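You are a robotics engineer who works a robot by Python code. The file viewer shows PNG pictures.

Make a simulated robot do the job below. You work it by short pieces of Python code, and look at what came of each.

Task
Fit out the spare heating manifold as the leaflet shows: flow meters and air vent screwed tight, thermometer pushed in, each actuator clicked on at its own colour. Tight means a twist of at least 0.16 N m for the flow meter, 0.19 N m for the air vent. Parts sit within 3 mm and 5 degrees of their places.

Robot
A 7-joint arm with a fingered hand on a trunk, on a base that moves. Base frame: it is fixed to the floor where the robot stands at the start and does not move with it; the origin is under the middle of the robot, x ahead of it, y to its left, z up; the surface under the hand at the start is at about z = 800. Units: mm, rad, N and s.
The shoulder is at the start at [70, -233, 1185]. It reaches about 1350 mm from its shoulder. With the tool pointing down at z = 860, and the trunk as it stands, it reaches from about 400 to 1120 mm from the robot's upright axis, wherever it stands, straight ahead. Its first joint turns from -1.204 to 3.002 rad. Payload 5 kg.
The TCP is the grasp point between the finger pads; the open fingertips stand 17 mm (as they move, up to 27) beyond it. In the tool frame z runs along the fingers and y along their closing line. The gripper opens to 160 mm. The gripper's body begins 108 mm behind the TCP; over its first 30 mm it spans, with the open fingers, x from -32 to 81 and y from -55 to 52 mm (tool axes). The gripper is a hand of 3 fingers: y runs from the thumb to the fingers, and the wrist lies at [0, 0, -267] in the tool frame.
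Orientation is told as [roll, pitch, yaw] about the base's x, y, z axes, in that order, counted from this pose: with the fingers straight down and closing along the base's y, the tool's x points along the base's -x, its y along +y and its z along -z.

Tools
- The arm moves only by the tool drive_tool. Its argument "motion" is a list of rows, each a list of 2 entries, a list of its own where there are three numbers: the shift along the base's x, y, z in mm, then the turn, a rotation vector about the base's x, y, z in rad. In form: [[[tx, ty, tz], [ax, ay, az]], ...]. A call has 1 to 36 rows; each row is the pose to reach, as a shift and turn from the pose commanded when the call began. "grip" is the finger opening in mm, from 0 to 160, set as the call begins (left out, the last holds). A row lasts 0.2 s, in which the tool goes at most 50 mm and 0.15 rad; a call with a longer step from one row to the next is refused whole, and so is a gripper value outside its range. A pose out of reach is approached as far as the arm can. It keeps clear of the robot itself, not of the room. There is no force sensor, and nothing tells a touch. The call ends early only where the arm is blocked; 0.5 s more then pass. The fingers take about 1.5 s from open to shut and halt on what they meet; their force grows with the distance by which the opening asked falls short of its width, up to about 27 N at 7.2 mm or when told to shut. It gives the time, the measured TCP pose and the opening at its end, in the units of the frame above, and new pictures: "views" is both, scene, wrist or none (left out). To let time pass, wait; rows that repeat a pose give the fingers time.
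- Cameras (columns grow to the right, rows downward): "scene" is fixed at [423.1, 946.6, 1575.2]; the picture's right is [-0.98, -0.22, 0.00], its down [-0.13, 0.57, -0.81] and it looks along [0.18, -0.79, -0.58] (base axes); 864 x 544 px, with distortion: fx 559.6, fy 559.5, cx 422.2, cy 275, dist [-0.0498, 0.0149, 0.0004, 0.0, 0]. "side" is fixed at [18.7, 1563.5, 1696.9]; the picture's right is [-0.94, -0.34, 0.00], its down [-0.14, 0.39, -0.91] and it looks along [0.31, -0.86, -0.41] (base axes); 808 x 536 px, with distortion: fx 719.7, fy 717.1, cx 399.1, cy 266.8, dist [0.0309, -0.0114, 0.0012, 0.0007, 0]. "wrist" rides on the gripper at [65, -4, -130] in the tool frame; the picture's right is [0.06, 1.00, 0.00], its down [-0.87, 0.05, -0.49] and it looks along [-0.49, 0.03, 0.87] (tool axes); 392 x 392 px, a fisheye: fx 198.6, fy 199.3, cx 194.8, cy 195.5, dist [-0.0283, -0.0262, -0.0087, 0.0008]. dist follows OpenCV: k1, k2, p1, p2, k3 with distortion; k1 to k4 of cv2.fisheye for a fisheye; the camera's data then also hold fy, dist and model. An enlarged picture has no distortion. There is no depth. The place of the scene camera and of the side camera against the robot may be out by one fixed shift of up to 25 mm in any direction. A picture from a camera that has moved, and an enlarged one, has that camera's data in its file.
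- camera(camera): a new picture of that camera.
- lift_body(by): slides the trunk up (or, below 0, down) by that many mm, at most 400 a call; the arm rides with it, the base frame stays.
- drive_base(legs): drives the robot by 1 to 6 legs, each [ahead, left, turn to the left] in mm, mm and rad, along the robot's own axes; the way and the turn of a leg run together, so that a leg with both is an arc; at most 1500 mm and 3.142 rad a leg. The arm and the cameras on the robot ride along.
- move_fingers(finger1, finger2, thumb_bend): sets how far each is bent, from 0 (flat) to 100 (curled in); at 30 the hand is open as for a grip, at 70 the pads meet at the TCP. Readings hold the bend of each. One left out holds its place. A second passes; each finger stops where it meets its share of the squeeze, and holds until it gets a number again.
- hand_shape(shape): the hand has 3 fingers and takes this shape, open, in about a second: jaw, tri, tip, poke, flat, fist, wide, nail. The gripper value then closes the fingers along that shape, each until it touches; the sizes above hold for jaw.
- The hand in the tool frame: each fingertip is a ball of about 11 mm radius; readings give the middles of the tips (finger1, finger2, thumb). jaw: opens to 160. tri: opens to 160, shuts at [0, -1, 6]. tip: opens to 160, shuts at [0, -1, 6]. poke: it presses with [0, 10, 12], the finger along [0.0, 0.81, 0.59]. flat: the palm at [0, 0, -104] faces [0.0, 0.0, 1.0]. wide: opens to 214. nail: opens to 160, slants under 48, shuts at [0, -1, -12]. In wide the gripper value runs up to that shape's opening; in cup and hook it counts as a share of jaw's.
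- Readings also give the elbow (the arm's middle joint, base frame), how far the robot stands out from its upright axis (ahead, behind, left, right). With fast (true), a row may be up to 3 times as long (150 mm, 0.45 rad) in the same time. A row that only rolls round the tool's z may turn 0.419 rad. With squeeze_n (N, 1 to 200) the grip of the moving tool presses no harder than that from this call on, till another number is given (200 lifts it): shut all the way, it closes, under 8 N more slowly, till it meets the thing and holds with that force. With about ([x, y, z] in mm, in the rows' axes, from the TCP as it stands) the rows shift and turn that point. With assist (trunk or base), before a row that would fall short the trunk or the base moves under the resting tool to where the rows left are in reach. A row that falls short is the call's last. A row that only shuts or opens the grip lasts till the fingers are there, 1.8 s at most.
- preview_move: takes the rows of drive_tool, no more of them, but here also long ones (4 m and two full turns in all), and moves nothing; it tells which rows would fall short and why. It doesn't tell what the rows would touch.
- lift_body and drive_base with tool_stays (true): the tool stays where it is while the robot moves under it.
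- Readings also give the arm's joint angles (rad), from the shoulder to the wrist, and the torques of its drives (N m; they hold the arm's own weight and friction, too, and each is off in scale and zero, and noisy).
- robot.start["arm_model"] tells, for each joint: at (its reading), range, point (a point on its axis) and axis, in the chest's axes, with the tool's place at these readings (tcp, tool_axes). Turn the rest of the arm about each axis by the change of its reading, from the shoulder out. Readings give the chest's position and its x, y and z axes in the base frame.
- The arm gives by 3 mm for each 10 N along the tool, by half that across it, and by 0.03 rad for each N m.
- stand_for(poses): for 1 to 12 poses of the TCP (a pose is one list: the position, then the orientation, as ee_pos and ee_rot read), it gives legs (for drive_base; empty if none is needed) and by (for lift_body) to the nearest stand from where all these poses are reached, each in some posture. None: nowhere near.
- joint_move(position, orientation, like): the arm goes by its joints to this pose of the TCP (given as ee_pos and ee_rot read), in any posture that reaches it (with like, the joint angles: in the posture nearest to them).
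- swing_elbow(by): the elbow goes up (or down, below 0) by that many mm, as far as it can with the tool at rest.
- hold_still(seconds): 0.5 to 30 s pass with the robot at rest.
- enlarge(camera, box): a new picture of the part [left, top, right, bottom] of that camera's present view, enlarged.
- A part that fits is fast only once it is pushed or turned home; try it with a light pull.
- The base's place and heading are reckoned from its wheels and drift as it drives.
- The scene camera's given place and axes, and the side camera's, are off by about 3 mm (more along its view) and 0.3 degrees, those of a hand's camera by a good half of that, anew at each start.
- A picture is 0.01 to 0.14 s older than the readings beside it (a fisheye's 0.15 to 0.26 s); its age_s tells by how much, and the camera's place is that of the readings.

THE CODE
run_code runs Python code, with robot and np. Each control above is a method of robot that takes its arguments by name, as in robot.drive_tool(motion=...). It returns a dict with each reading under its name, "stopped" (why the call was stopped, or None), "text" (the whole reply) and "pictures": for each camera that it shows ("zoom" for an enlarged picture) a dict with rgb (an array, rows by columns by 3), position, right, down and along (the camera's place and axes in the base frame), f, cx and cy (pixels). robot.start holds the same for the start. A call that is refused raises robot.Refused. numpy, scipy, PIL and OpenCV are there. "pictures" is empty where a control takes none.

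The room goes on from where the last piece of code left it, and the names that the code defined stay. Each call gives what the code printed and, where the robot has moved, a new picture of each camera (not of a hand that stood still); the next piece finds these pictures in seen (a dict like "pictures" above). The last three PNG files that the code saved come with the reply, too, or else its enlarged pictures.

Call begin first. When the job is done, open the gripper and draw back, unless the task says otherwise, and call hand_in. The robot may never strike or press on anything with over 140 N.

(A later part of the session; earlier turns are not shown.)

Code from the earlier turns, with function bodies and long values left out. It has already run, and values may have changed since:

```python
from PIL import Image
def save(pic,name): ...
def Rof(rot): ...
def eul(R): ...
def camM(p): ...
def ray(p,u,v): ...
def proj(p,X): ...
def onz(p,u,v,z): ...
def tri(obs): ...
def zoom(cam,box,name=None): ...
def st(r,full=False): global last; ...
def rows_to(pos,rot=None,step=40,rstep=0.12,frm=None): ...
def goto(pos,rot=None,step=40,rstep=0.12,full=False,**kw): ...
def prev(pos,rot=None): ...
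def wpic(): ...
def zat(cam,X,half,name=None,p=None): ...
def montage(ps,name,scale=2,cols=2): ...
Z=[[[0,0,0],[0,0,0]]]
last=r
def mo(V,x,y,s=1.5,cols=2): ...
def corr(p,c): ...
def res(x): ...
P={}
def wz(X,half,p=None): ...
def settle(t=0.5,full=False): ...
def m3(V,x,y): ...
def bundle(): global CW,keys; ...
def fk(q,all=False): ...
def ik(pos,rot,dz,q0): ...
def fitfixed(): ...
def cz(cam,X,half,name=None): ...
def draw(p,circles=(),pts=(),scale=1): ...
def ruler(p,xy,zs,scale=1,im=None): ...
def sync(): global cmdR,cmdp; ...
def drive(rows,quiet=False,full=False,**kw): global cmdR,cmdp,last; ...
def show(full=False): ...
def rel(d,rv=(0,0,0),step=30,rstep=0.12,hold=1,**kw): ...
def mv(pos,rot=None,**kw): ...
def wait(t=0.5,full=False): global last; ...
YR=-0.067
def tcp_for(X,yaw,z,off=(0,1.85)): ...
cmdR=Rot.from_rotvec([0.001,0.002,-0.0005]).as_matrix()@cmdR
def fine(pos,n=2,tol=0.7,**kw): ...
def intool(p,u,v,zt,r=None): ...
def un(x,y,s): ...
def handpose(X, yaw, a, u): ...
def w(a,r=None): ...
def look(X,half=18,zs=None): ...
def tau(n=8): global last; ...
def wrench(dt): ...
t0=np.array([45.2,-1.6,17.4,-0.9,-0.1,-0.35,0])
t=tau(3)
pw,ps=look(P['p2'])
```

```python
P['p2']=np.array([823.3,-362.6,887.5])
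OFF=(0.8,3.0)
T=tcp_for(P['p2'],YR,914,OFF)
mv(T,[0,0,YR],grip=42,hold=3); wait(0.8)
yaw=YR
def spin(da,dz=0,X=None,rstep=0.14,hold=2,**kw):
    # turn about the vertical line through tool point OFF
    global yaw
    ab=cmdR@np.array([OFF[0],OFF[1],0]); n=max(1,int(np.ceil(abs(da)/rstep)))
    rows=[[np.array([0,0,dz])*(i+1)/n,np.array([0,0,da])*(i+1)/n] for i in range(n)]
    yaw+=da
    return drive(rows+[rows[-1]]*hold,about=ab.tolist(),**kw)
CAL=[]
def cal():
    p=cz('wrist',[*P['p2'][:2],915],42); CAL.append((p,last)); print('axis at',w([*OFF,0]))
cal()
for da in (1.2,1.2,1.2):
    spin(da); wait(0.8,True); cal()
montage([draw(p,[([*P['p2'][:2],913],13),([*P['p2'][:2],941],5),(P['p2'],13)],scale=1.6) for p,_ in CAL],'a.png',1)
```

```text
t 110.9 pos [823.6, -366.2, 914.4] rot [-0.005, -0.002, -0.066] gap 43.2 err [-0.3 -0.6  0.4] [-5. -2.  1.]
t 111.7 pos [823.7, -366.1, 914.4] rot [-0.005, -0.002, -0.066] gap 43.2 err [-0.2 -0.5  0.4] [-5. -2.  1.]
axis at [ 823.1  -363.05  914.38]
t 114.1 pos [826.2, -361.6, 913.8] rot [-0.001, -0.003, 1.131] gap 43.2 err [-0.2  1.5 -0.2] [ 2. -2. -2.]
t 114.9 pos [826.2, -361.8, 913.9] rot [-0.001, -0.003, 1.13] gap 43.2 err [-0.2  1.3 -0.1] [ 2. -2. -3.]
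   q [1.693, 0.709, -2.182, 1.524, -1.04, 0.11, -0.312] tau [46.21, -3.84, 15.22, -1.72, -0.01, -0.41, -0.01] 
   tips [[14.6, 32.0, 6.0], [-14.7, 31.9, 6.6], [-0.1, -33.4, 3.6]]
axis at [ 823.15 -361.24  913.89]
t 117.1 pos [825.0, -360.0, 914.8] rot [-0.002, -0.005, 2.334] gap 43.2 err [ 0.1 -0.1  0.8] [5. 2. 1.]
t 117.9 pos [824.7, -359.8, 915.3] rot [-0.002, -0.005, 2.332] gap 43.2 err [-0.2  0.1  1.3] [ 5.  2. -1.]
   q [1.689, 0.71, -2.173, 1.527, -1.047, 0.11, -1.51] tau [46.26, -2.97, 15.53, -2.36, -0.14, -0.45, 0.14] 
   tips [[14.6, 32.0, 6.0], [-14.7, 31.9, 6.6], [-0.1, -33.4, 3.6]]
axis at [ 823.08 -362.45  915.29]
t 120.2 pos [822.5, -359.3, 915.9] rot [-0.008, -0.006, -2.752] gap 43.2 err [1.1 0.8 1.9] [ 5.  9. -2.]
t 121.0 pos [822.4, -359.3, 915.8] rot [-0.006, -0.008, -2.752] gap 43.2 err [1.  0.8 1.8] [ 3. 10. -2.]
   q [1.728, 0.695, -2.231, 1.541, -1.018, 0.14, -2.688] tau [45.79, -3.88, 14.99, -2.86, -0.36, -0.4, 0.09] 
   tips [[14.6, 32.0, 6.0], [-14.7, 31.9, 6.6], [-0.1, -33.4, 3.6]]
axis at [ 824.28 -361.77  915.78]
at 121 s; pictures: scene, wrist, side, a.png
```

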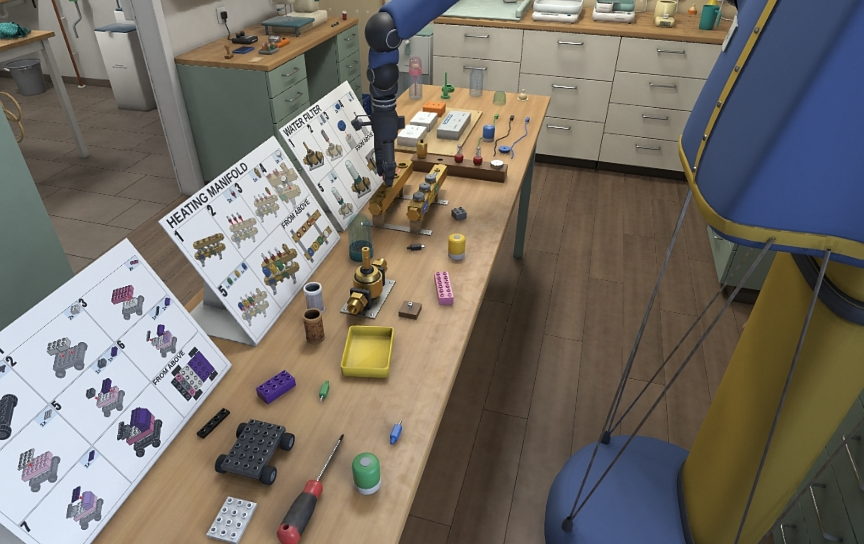

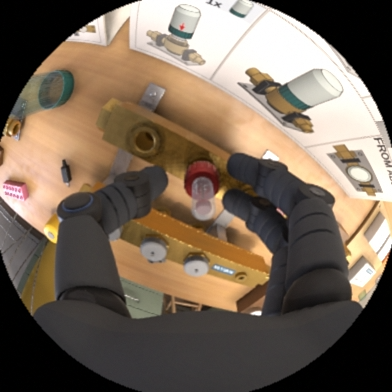

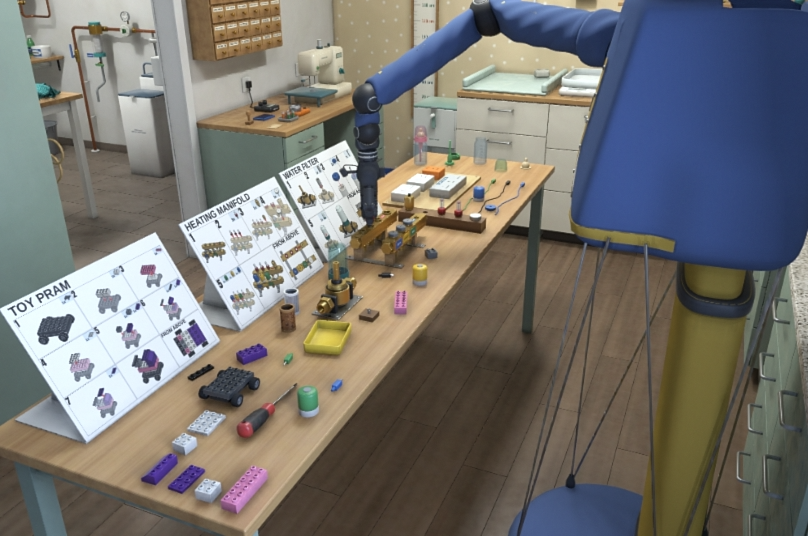

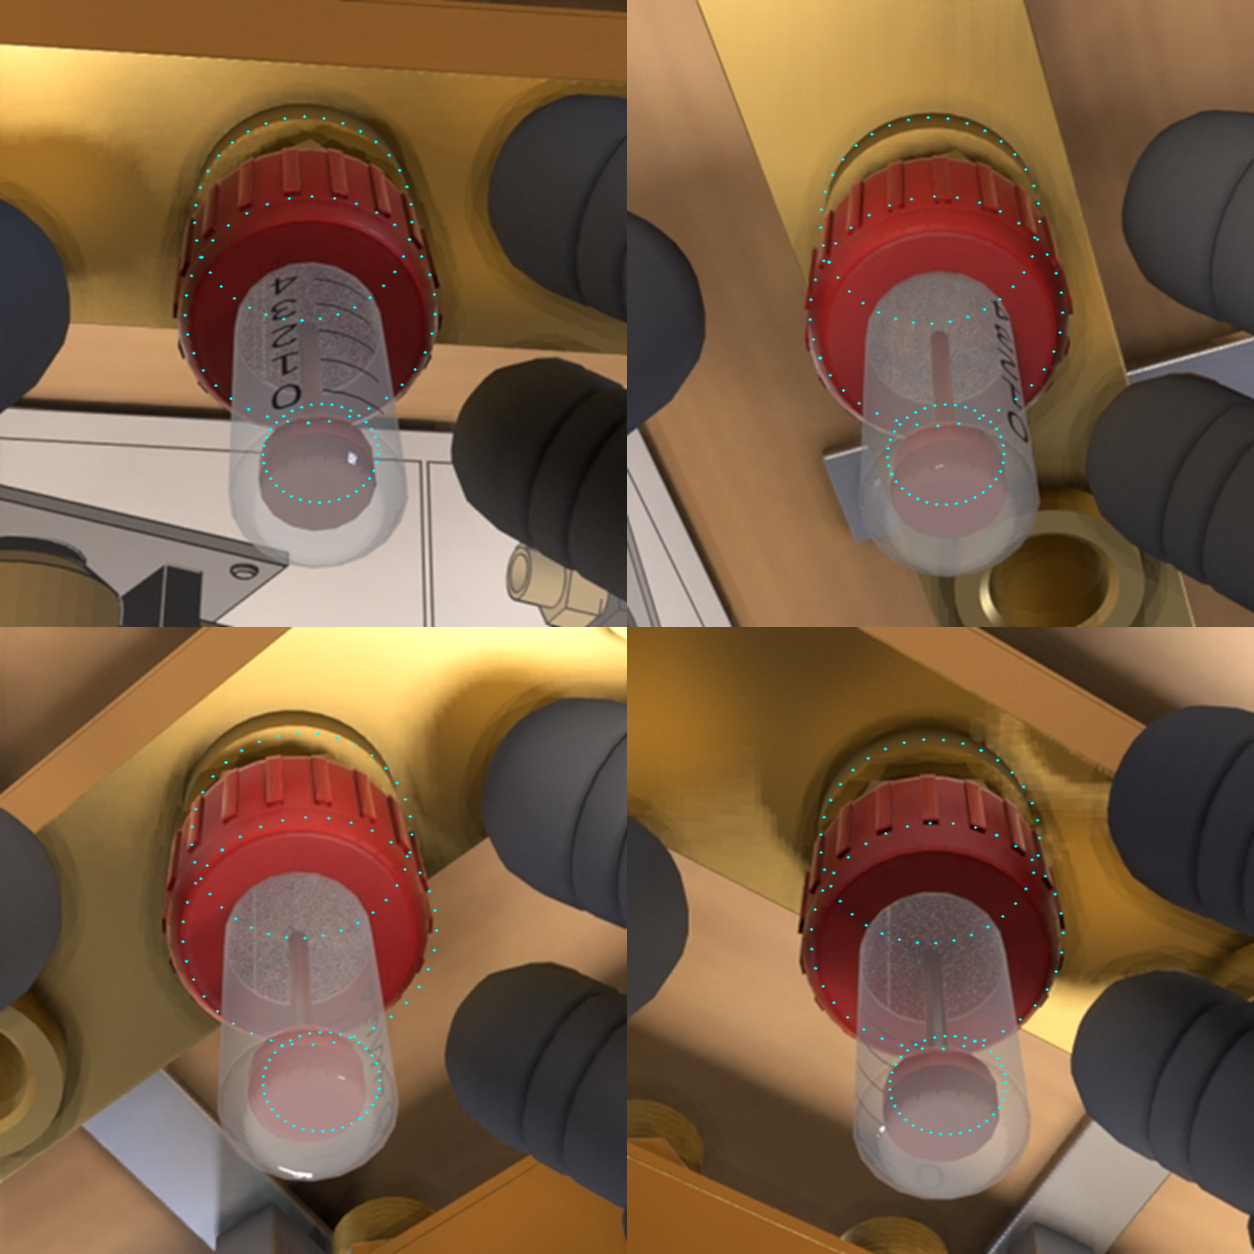

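```python
rel([-0.8,-0.5,-1.2],hold=2); wait(0.5)
tz=tau(4); print('free',tz)
drive(Z,grip=0,squeeze_n=15); t=tau(3); print(t,wrench(t-tz)); show(True)
CAL=[];cal()
for k in range(3):
    spin(-1.2,-0.4); t=tau(3); print(t,wrench(t-tz)); show(True); cal()
montage([draw(p,scale=1.6) for p,_ in CAL],'a.png',1)
ps=cz('side',P['p2']+[0,0,15],18); Image.fromarray(ruler(ps,P['p2'],range(890,930,10),1.4)).save('b.png')
```

```text
t 121.7 pos [819.4, -359.2, 914.5] rot [-0.006, -0.008, -2.752] gap 43.2 err [-1.2  1.4  1.7] [ 3. 10. -2.]
t 122.2 pos [819.5, -359.1, 914.6] rot [-0.006, -0.008, -2.752] gap 43.2 err [-1.1  1.5  1.8] [ 3. 10. -2.]
free [46.07 -3.34 15.37 -2.88 -0.19 -0.31  0.04]
t 126.0 pos [820.0, -360.0, 913.5] rot [-0.006, -0.008, -2.752] gap 16.4 err [-0.6  0.6  0.7] [ 3. 10. -2.]
[47.2  -4.21 16.77 -1.58  0.22  0.02  0.11] [ 0.22 -1.74 -1.58]
t 127.5 pos [820.0, -359.8, 913.4] rot [-0.005, -0.007, -2.753] gap 16.9 err [-0.6  0.8  0.6] [ 2.  8. -3.]
   q [1.726, 0.696, -2.232, 1.543, -1.018, 0.134, -2.688] tau [47.55, -4.0, 17.34, -0.82, 0.33, 0.01, 0.08] 
   tips [[14.7, 20.0, 5.7], [-15.1, 18.4, 5.6], [-0.8, -18.2, 4.1]]
axis at [ 821.88 -362.27  913.38]
t 130.2 pos [823.7, -360.2, 912.6] rot [-0.002, -0.005, 2.332] gap 17.1 err [-0.4  0.2  0.2] [ 5.  2. -1.]
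[45.78 -1.22 16.52 -1.21  0.14 -0.66 -0.01] [-1.39  0.17  0.76]
t 131.8 pos [823.6, -360.3, 912.5] rot [-0.004, -0.005, 2.332] gap 17.8 err [-0.5  0.1  0.1] [ 6.  1. -1.]
   q [1.592, 0.744, -2.014, 1.504, -1.14, 0.042, -1.567] tau [45.14, -1.22, 16.99, -0.76, 0.2, -0.8, -0.03] 
   tips [[14.7, 20.0, 5.7], [-14.4, 17.1, 6.5], [-0.8, -18.2, 4.1]]
axis at [ 821.98 -362.95  912.48]
t 134.3 pos [825.6, -362.3, 913.0] rot [0.0, -0.005, 1.126] gap 17.0 err [0.  1.3 1. ] [ 5. -2. -7.]
[43.98  1.42 15.65  2.24 -1.26  0.07  0.03] [ 3.52  0.63 -0.97]
t 135.8 pos [825.6, -362.3, 913.0] rot [0.0, -0.005, 1.126] gap 17.0 err [0.  1.3 1. ] [ 5. -2. -7.]
   q [1.471, 0.773, -1.819, 1.48, -1.241, -0.047, -0.419] tau [43.41, 1.33, 15.32, 1.53, -1.3, 0.08, 0.05] 
   tips [[14.8, 19.4, 6.3], [-14.4, 17.1, 6.5], [0.2, -20.3, 4.3]]
axis at [ 822.55 -361.73  913.  ]
t 138.2 pos [823.4, -365.3, 913.3] rot [-0.001, -0.005, -0.074] gap 16.9 err [0.3 0.8 1.7] [-1. -5. -7.]
[44.32  1.23 16.72  3.33 -0.67  0.15  0.  ] [ 2.5  -0.71 -1.12]
t 139.7 pos [823.4, -365.3, 913.3] rot [0.0, -0.005, -0.07] gap 16.9 err [0.3 0.8 1.7] [-0. -5. -3.]
   q [1.414, 0.785, -1.724, 1.473, -1.29, -0.096, 0.757] tau [44.4, 1.35, 16.54, 3.84, -0.51, 0.17, 0.07] 
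   tips [[14.8, 20.4, 6.0], [-14.4, 17.1, 6.5], [-0.3, -19.1, 4.0]]
axis at [ 822.81 -362.25  913.3 ]
at 140 s; pictures: scene, wrist, side, a.png, b.png
```

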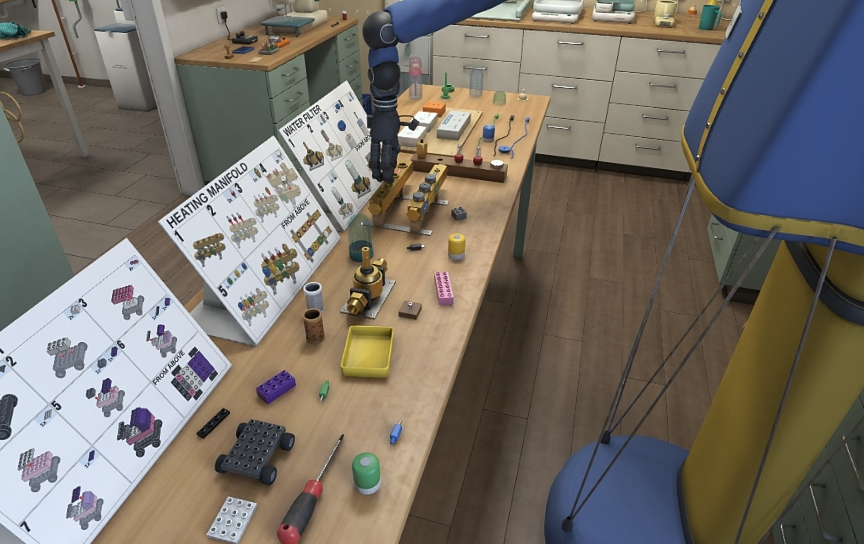

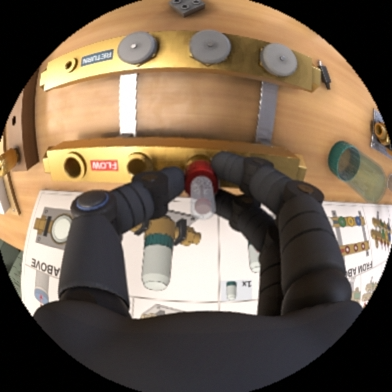

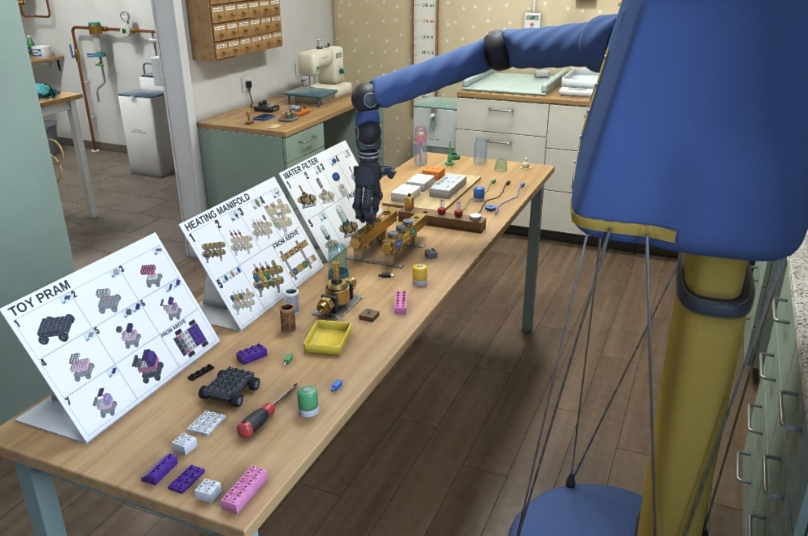

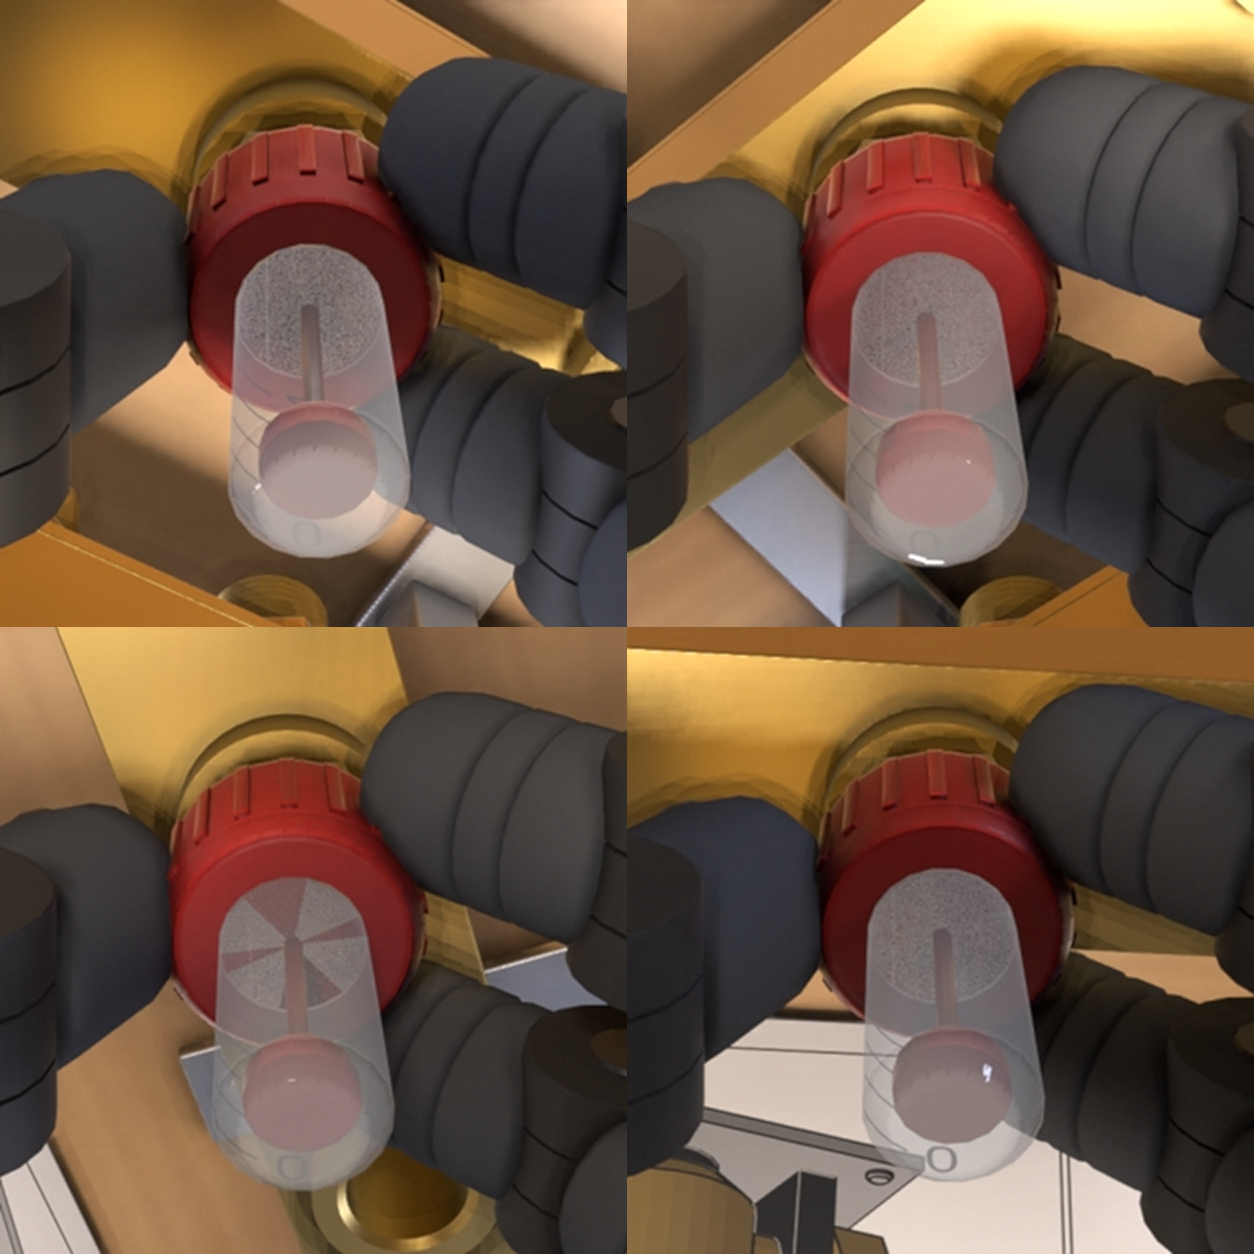

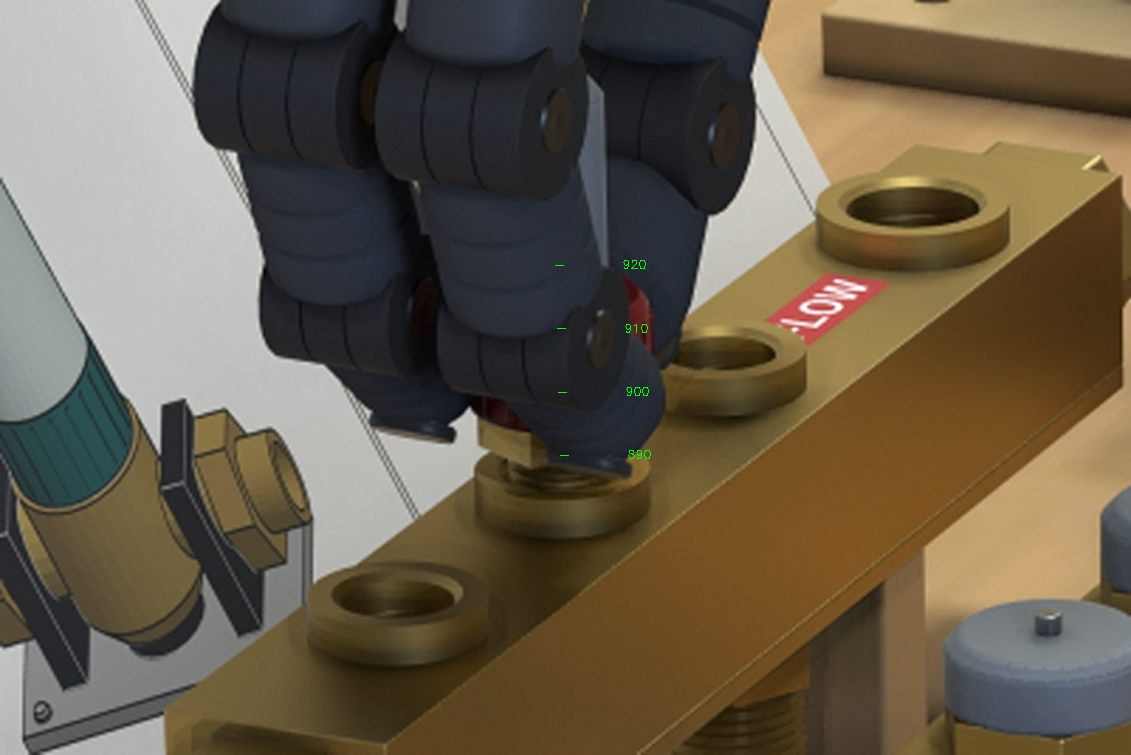

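```python
PITCH=1.7
def log(n=3):
    t=tau(n); print('   yaw %.2f q7 %.2f q5 %.2f tau7 %.3f'%(yaw,last['joint angles'][6],last['joint angles'][4],t[6]),'axis',w([*OFF,0]).round(1),'gap',last['finger_gap'],'t56',t[4:6]); return t
CAL=[]
def snap(X,half=42): CAL.append((cz('wrist',[X[0],X[1],last['ee_pos'][2]+2],half),last))
def turn(da,X,n=3):
    spin(da,da*PITCH/2/np.pi,quiet=True); t=log(n); snap(X); return t
X=P['p2']
turn(-1.0,X);turn(-1.0,X)
drive(Z,grip=42)
spin(2.7,quiet=True);spin(2.7); wait(0.6,True); print(w([*OFF,0])); snap(X)
ps=cz('side',X+[0,0,15],18); Image.fromarray(ruler(ps,X,range(890,930,10),1.4)).save('b.png')
montage([draw(p,scale=1.3) for p,_ in CAL],'a.png',1,3)
```

```text
yaw -1.07 q7 1.77 q5 -1.28 tau7 0.020 axis [ 822.6 -363.3  912.5] gap 17.0 t56 [-0.37  0.45]
   yaw -2.07 q7 2.76 q5 -1.31 tau7 0.030 axis [ 823.  -364.3  911.4] gap 16.3 t56 [0.07 0.21]
t 148.5 pos [818.9, -361.5, 910.6] rot [-0.007, 0.0, -2.064] gap 42.9 err [-0.6  0.9 -0.5] [3. 6. 3.]
t 157.5 pos [820.9, -359.8, 911.2] rot [-0.007, -0.007, -2.951] gap 42.7 err [-0.2  0.5  0.1] [ 6.  8. -1.]
t 158.1 pos [821.0, -359.6, 911.3] rot [-0.007, -0.007, -2.952] gap 42.7 err [-0.1  0.7  0.2] [ 6.  8. -2.]
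   q [1.684, 0.681, -2.244, 1.511, -0.976, 0.126, -2.496] tau [46.05, -3.17, 14.23, -2.39, -0.07, -0.37, 0.11] 
   tips [[14.9, 31.7, 5.8], [-15.1, 32.8, 5.9], [-0.1, -32.3, 4.1]]
[ 822.35 -362.4   911.27]
at 158 s; pictures: scene, wrist, side, b.png, a.png
```

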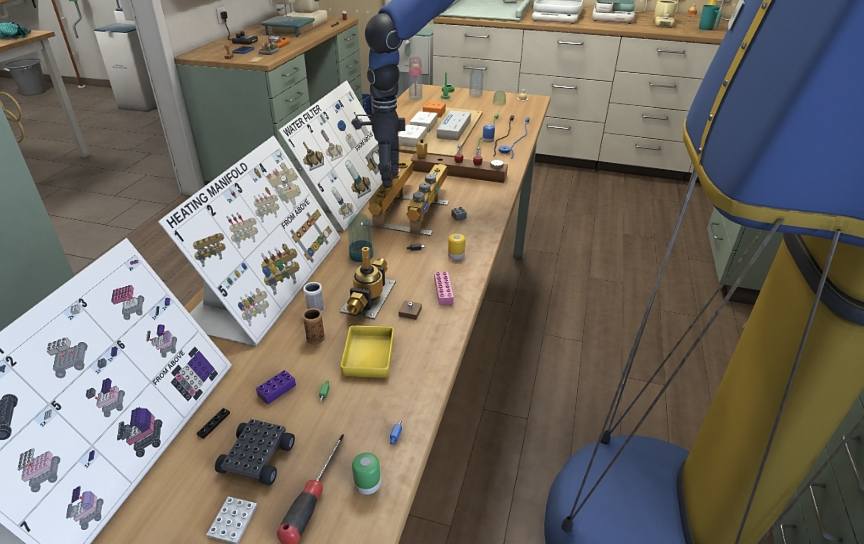

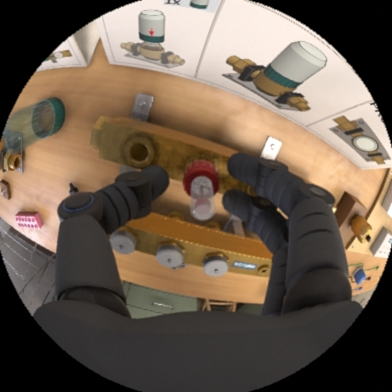

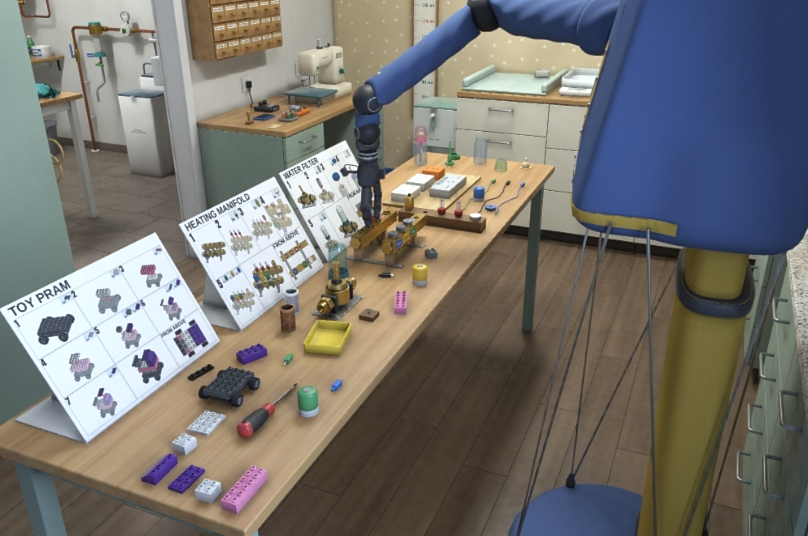

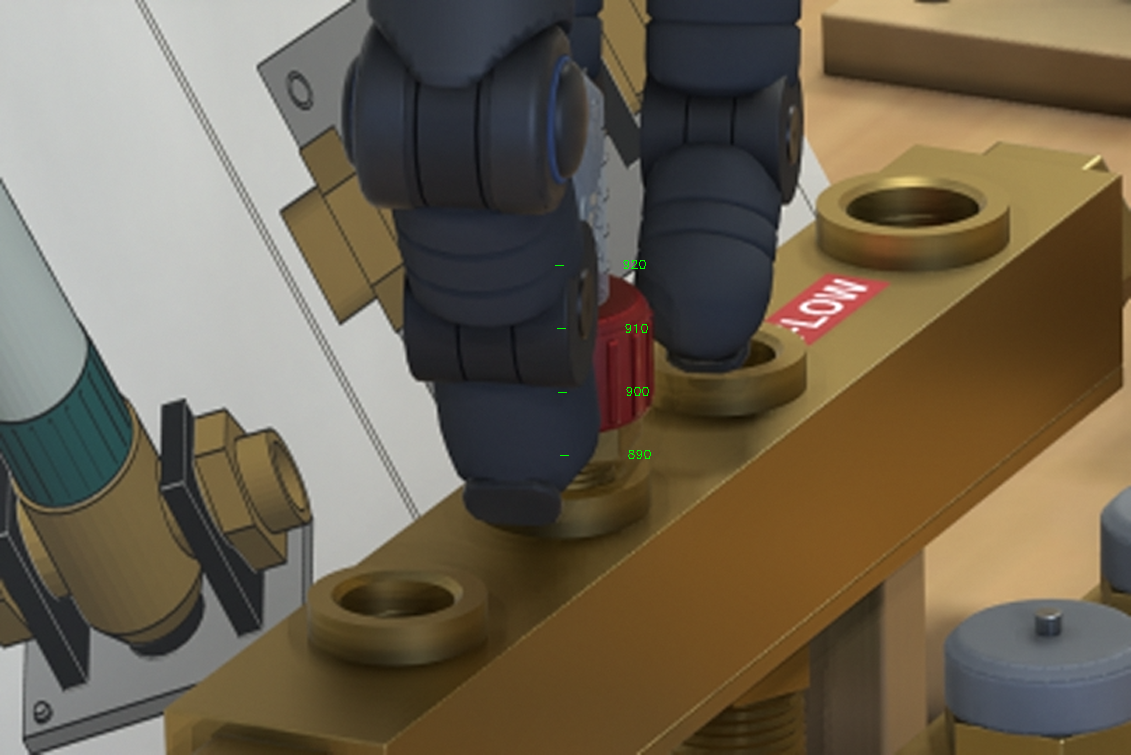

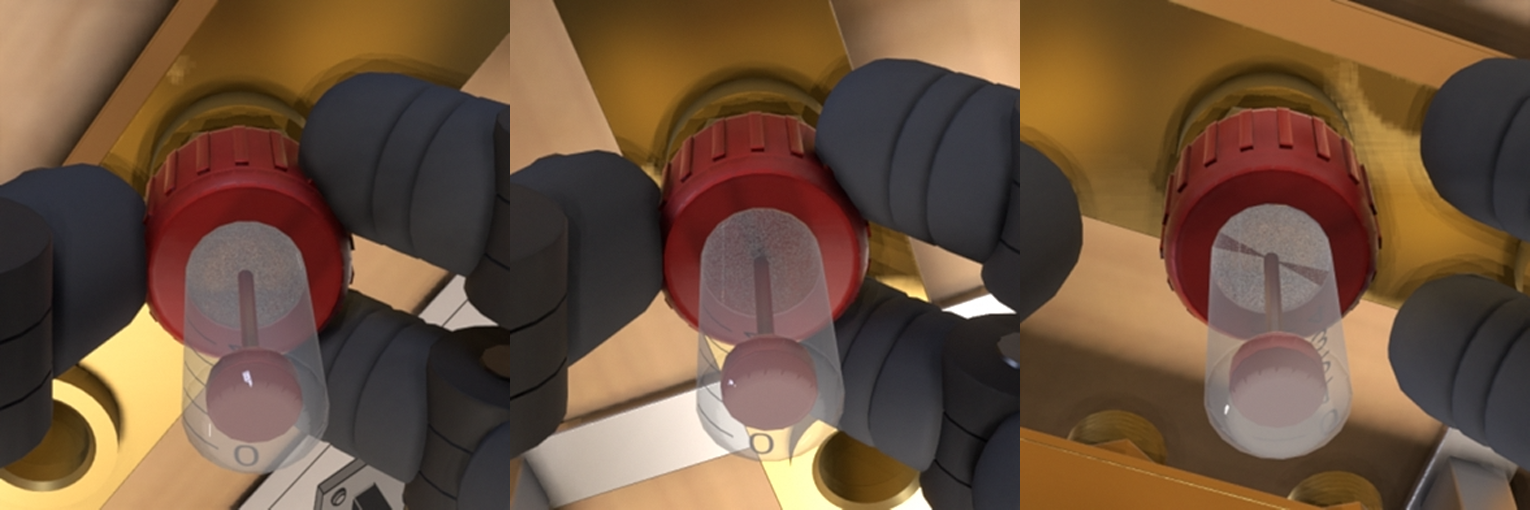

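```python
TURNED=5.6
def stroke(X,total,seg=0.9,thr=0.17,sq=15):
    global TURNED
    drive(Z,grip=0,squeeze_n=sq,quiet=True); log(1); snap(X)
    n=int(np.ceil(total/seg-1e-6))
    for i in range(n):
        t=turn(-total/n,X); TURNED+=total/n
        if abs(t[6])>thr:
            t=log(6)
            if abs(t[6])>thr: print('torque rose at',TURNED); return True
    return False
def side(X,name='b.png'):
    ps=cz('side',X+[0,0,15],18); Image.fromarray(ruler(ps,X,range(890,930,10),1.4)).save(name)
CAL=[]; rel([0.4,0,0.8],hold=2); PITCH=1.3
hit=stroke(X,5.4)
montage([draw(p,scale=1.0) for p,_ in CAL],'a.png',1,4); side(X)
```

```text
t 158.8 pos [822.2, -360.2, 913.4] rot [-0.007, -0.007, -2.952] gap 42.7 err [0.7 0.1 1.5] [ 6.  8. -2.]
   yaw 3.33 q7 -2.49 q5 -0.98 tau7 0.000 axis [ 823.5 -363.1  912.9] gap 16.3 t56 [ 0.09 -0.11]
   yaw 2.43 q7 -1.64 q5 -1.07 tau7 0.057 axis [ 822.7 -363.5  914. ] gap 15.7 t56 [-0.2  -0.74]
   yaw 1.53 q7 -0.78 q5 -1.16 tau7 0.100 axis [ 823.8 -362.9  910.5] gap 15.5 t56 [-0.18 -0.34]
   yaw 0.63 q7 0.08 q5 -1.24 tau7 0.010 axis [ 823.8 -363.   910.8] gap 16.1 t56 [-0.28 -0.22]
   yaw -0.27 q7 0.96 q5 -1.29 tau7 -0.017 axis [ 823.4 -363.   911.2] gap 15.7 t56 [-0.09 -0.65]
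   yaw -1.17 q7 1.87 q5 -1.28 tau7 -0.027 axis [ 823.  -363.5  910.8] gap 15.1 t56 [0.12 0.32]
   yaw -2.07 q7 2.76 q5 -1.33 tau7 -0.017 axis [ 822.6 -362.9  912.2] gap 15.9 t56 [-0.32 -0.56]
at 183 s; pictures: scene, wrist, side, a.png, b.png
```

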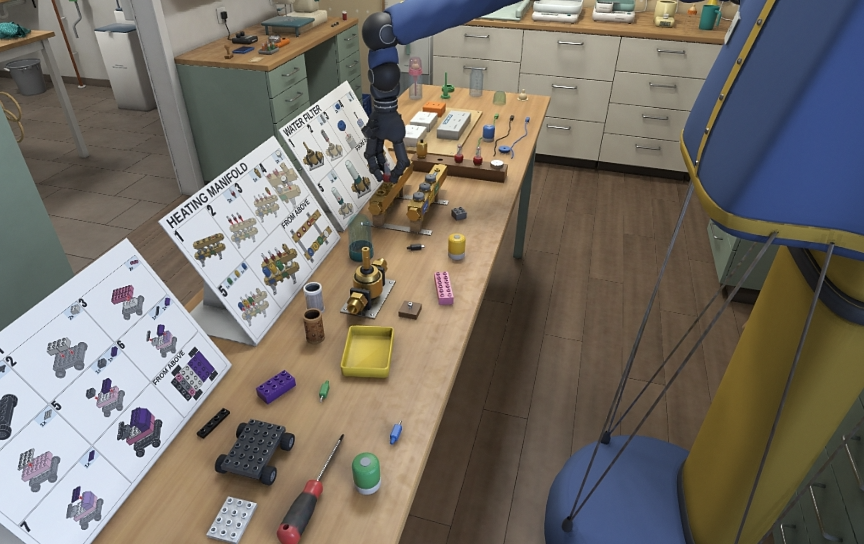

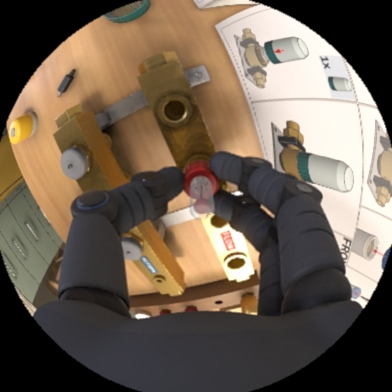

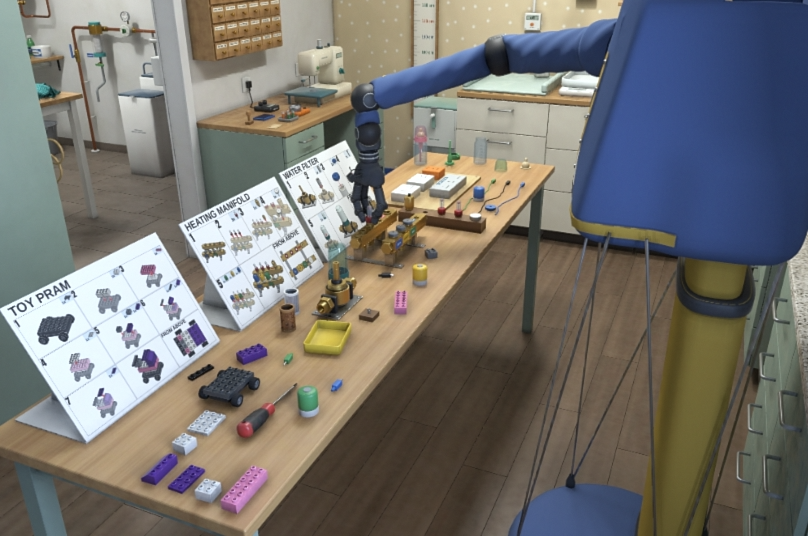

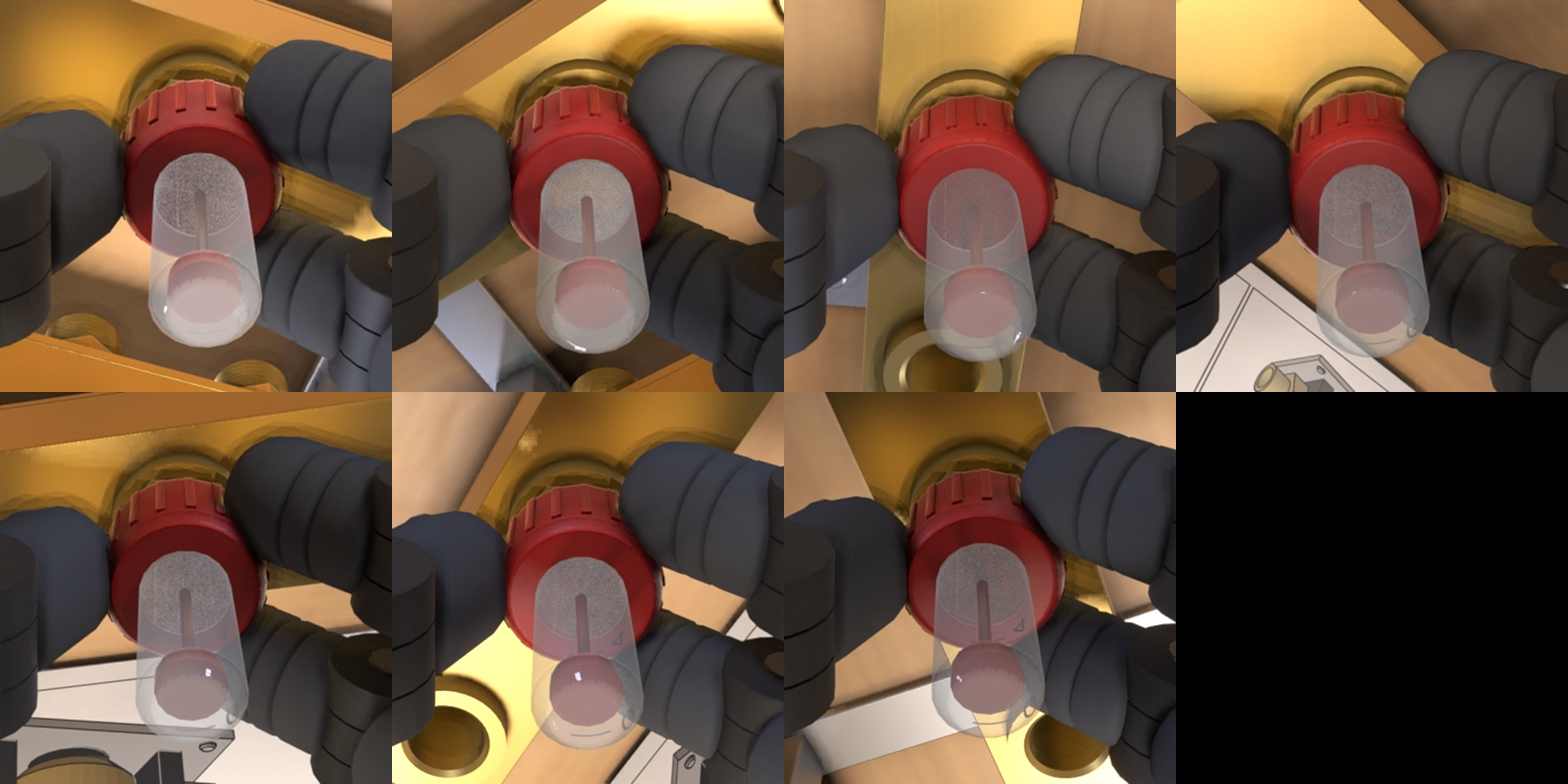

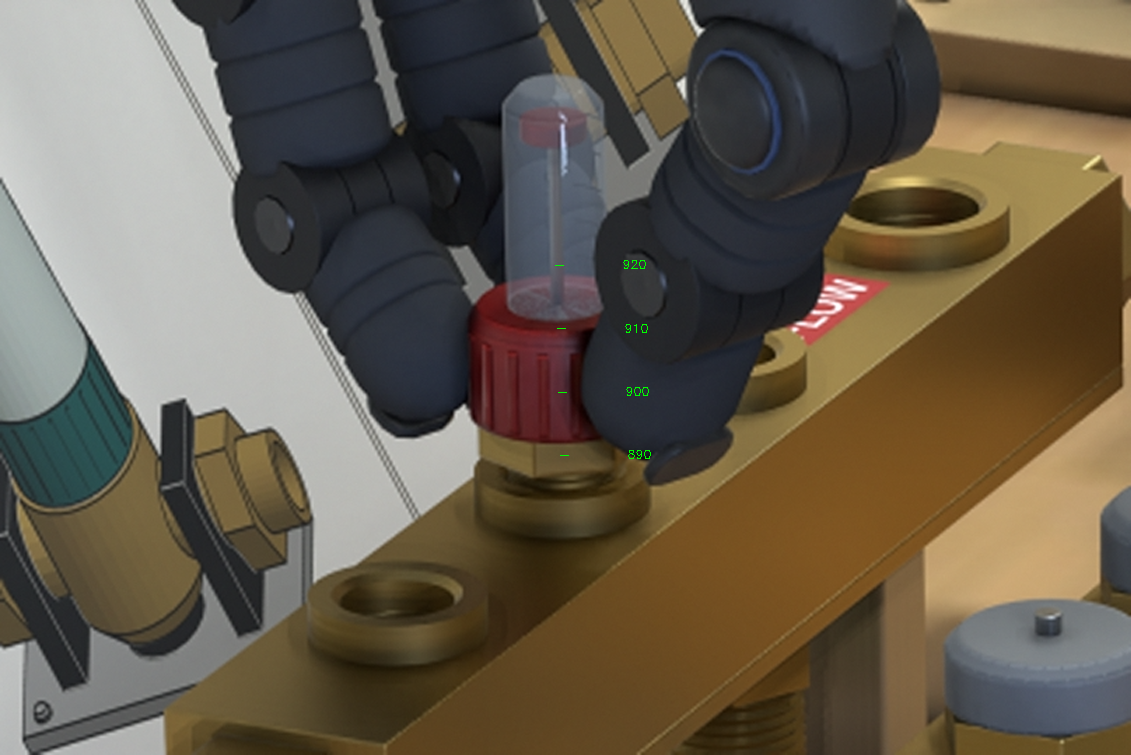

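```python
def sv(X=None,half=11):
    X=P['p2'] if X is None else X
    return cz('side',X+[0,0,22],half)
s0=sv(); t1=tau(6)
rel([0,0,3],hold=3); t=tau(6); print(t,wrench(t-t1)); s1=sv()
rel([0,0,-6],hold=3); t=tau(6); print(t,wrench(t-t1)); s2=sv(); show(True)
montage([ruler(s,X,range(890,950,10))[:,200:600] for s in (s0,s1,s2)],'a.png',1.2,3)
```

```text
t 186.7 pos [819.6, -362.2, 913.0] rot [-0.003, -0.005, -2.071] gap 15.1 err [-0.3  0.2 -0.7] [-3.  5. -4.]
[48.73  2.88 19.45  2.42 -0.61 -0.64 -0.01] [ 0.    0.19 -7.05]
t 190.6 pos [820.0, -362.3, 911.4] rot [-0.002, -0.004, -2.072] gap 15.8 err [0.1 0.1 3.7] [-3.  4. -5.]
[42.07  2.21 15.71  1.68  0.04 -0.71  0.07] [-1.61 -0.58  3.11]
t 193.7 pos [820.1, -362.4, 911.3] rot [-0.002, -0.004, -2.072] gap 15.9 err [ 0.2 -0.   3.6] [-3.  4. -5.]
   q [1.389, 0.785, -1.67, 1.477, -1.335, -0.112, 2.756] tau [41.88, 1.48, 15.78, 1.31, -0.04, -0.66, 0.07] 
   tips [[15.3, 18.0, 6.0], [-15.2, 15.9, 6.1], [-0.2, -19.4, 5.7]]
at 194 s; pictures: scene, wrist, side, a.png
```

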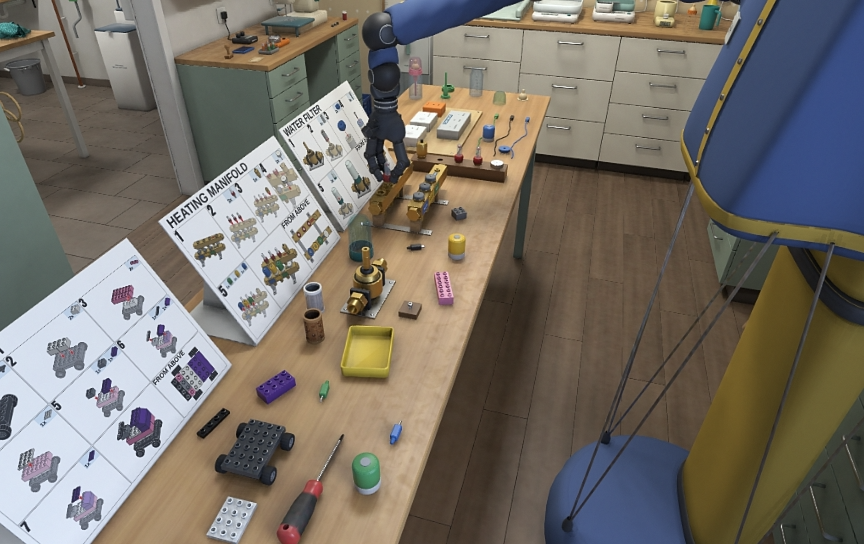

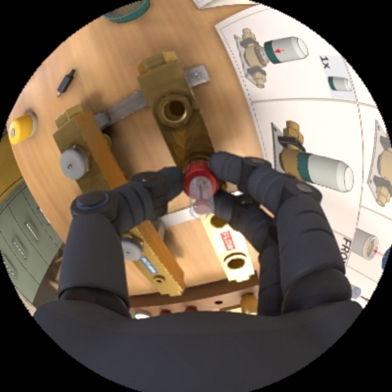

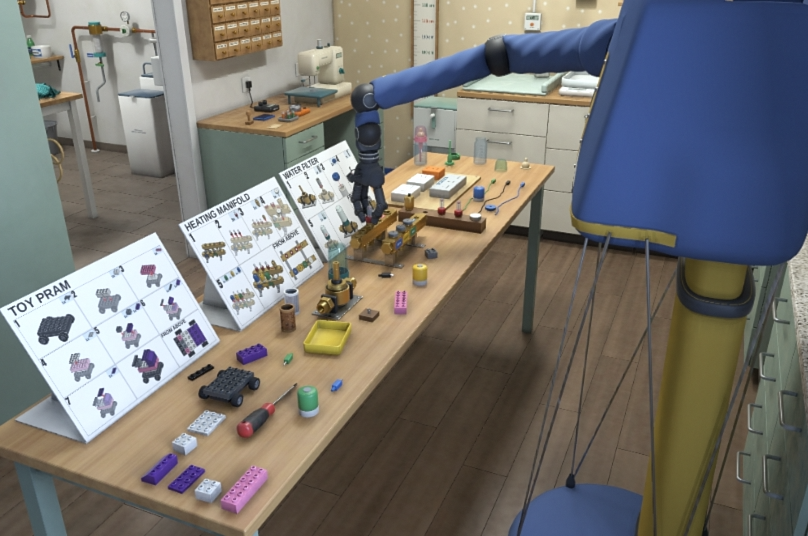

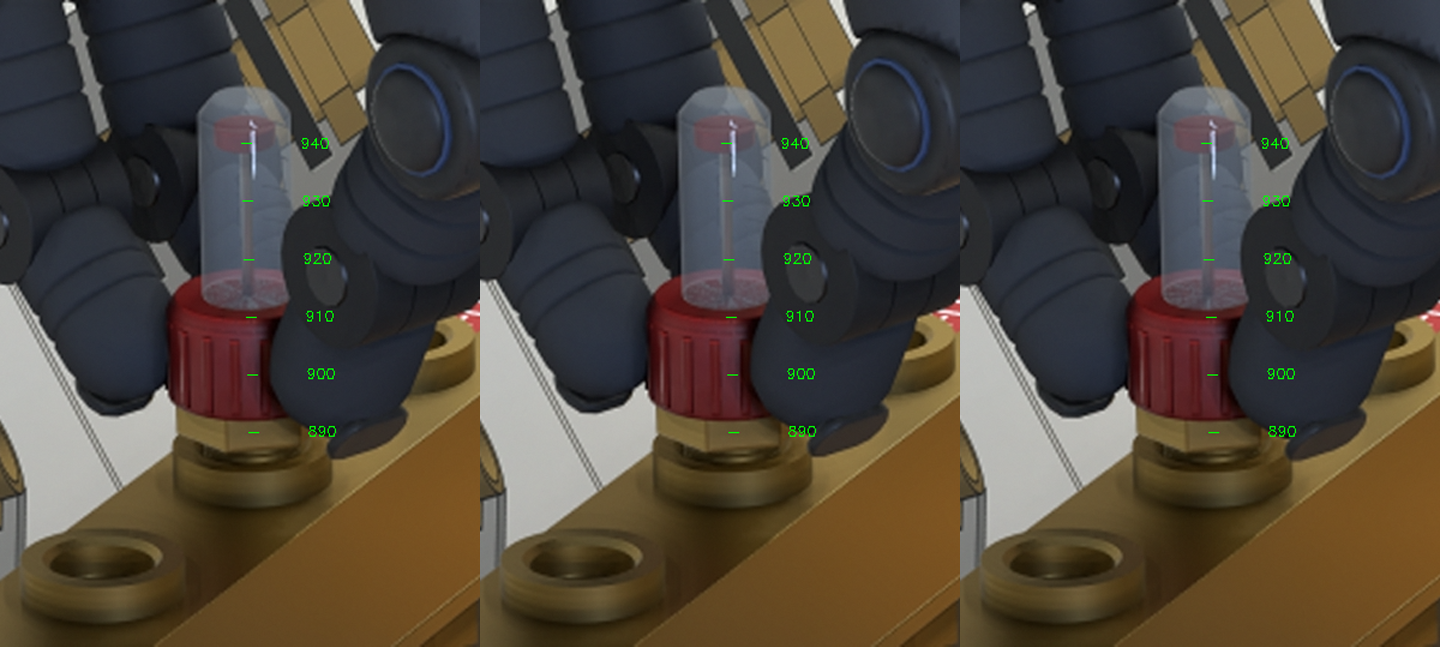

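```python
def rewind(da,g=42):
    drive(Z,grip=g,quiet=True)
    if da>4: spin(da/2,quiet=True,hold=0);spin(da/2,quiet=True)
    else: spin(da,quiet=True)
    wait(0.5)
rel([0,0,3.5],hold=2)
CAL=[]; rewind(5.4); PITCH=1.0
hit=stroke(X,5.4,seg=1.35)
s3=sv()
montage([draw(p,scale=1.0) for p,_ in CAL],'a.png',1,3)
montage([ruler(s,X,range(890,950,10))[:,200:600] for s in (s0,s3)],'b.png',1.5,2)
```

```text
t 194.3 pos [820.4, -362.5, 911.7] rot [-0.004, -0.004, -2.071] gap 15.8 err [ 0.5 -0.1  0.5] [-2.  5. -4.]
t 204.9 pos [823.6, -360.5, 912.1] rot [-0.004, -0.007, -2.957] gap 42.8 err [ 2.1 -0.2  0.9] [ 3.  8. -7.]
   yaw 3.33 q7 -2.48 q5 -0.99 tau7 0.030 axis [ 824.9 -362.9  911.6] gap 16.9 t56 [-0.48 -0.69]
   yaw 1.98 q7 -1.21 q5 -1.14 tau7 -0.020 axis [ 822.6 -364.   911.1] gap 16.8 t56 [-0.16  0.55]
   yaw 0.63 q7 0.09 q5 -1.25 tau7 0.020 axis [ 821.9 -364.2  911.2] gap 16.0 t56 [0.58 0.15]
   yaw -0.72 q7 1.42 q5 -1.30 tau7 0.137 axis [ 822.  -362.7  911.2] gap 16.0 t56 [ 0.34 -1.25]
   yaw -2.07 q7 2.77 q5 -1.32 tau7 0.117 axis [ 823.9 -363.3  910.7] gap 16.0 t56 [-0.02 -1.3 ]
at 223 s; pictures: scene, wrist, side, a.png, b.png
```

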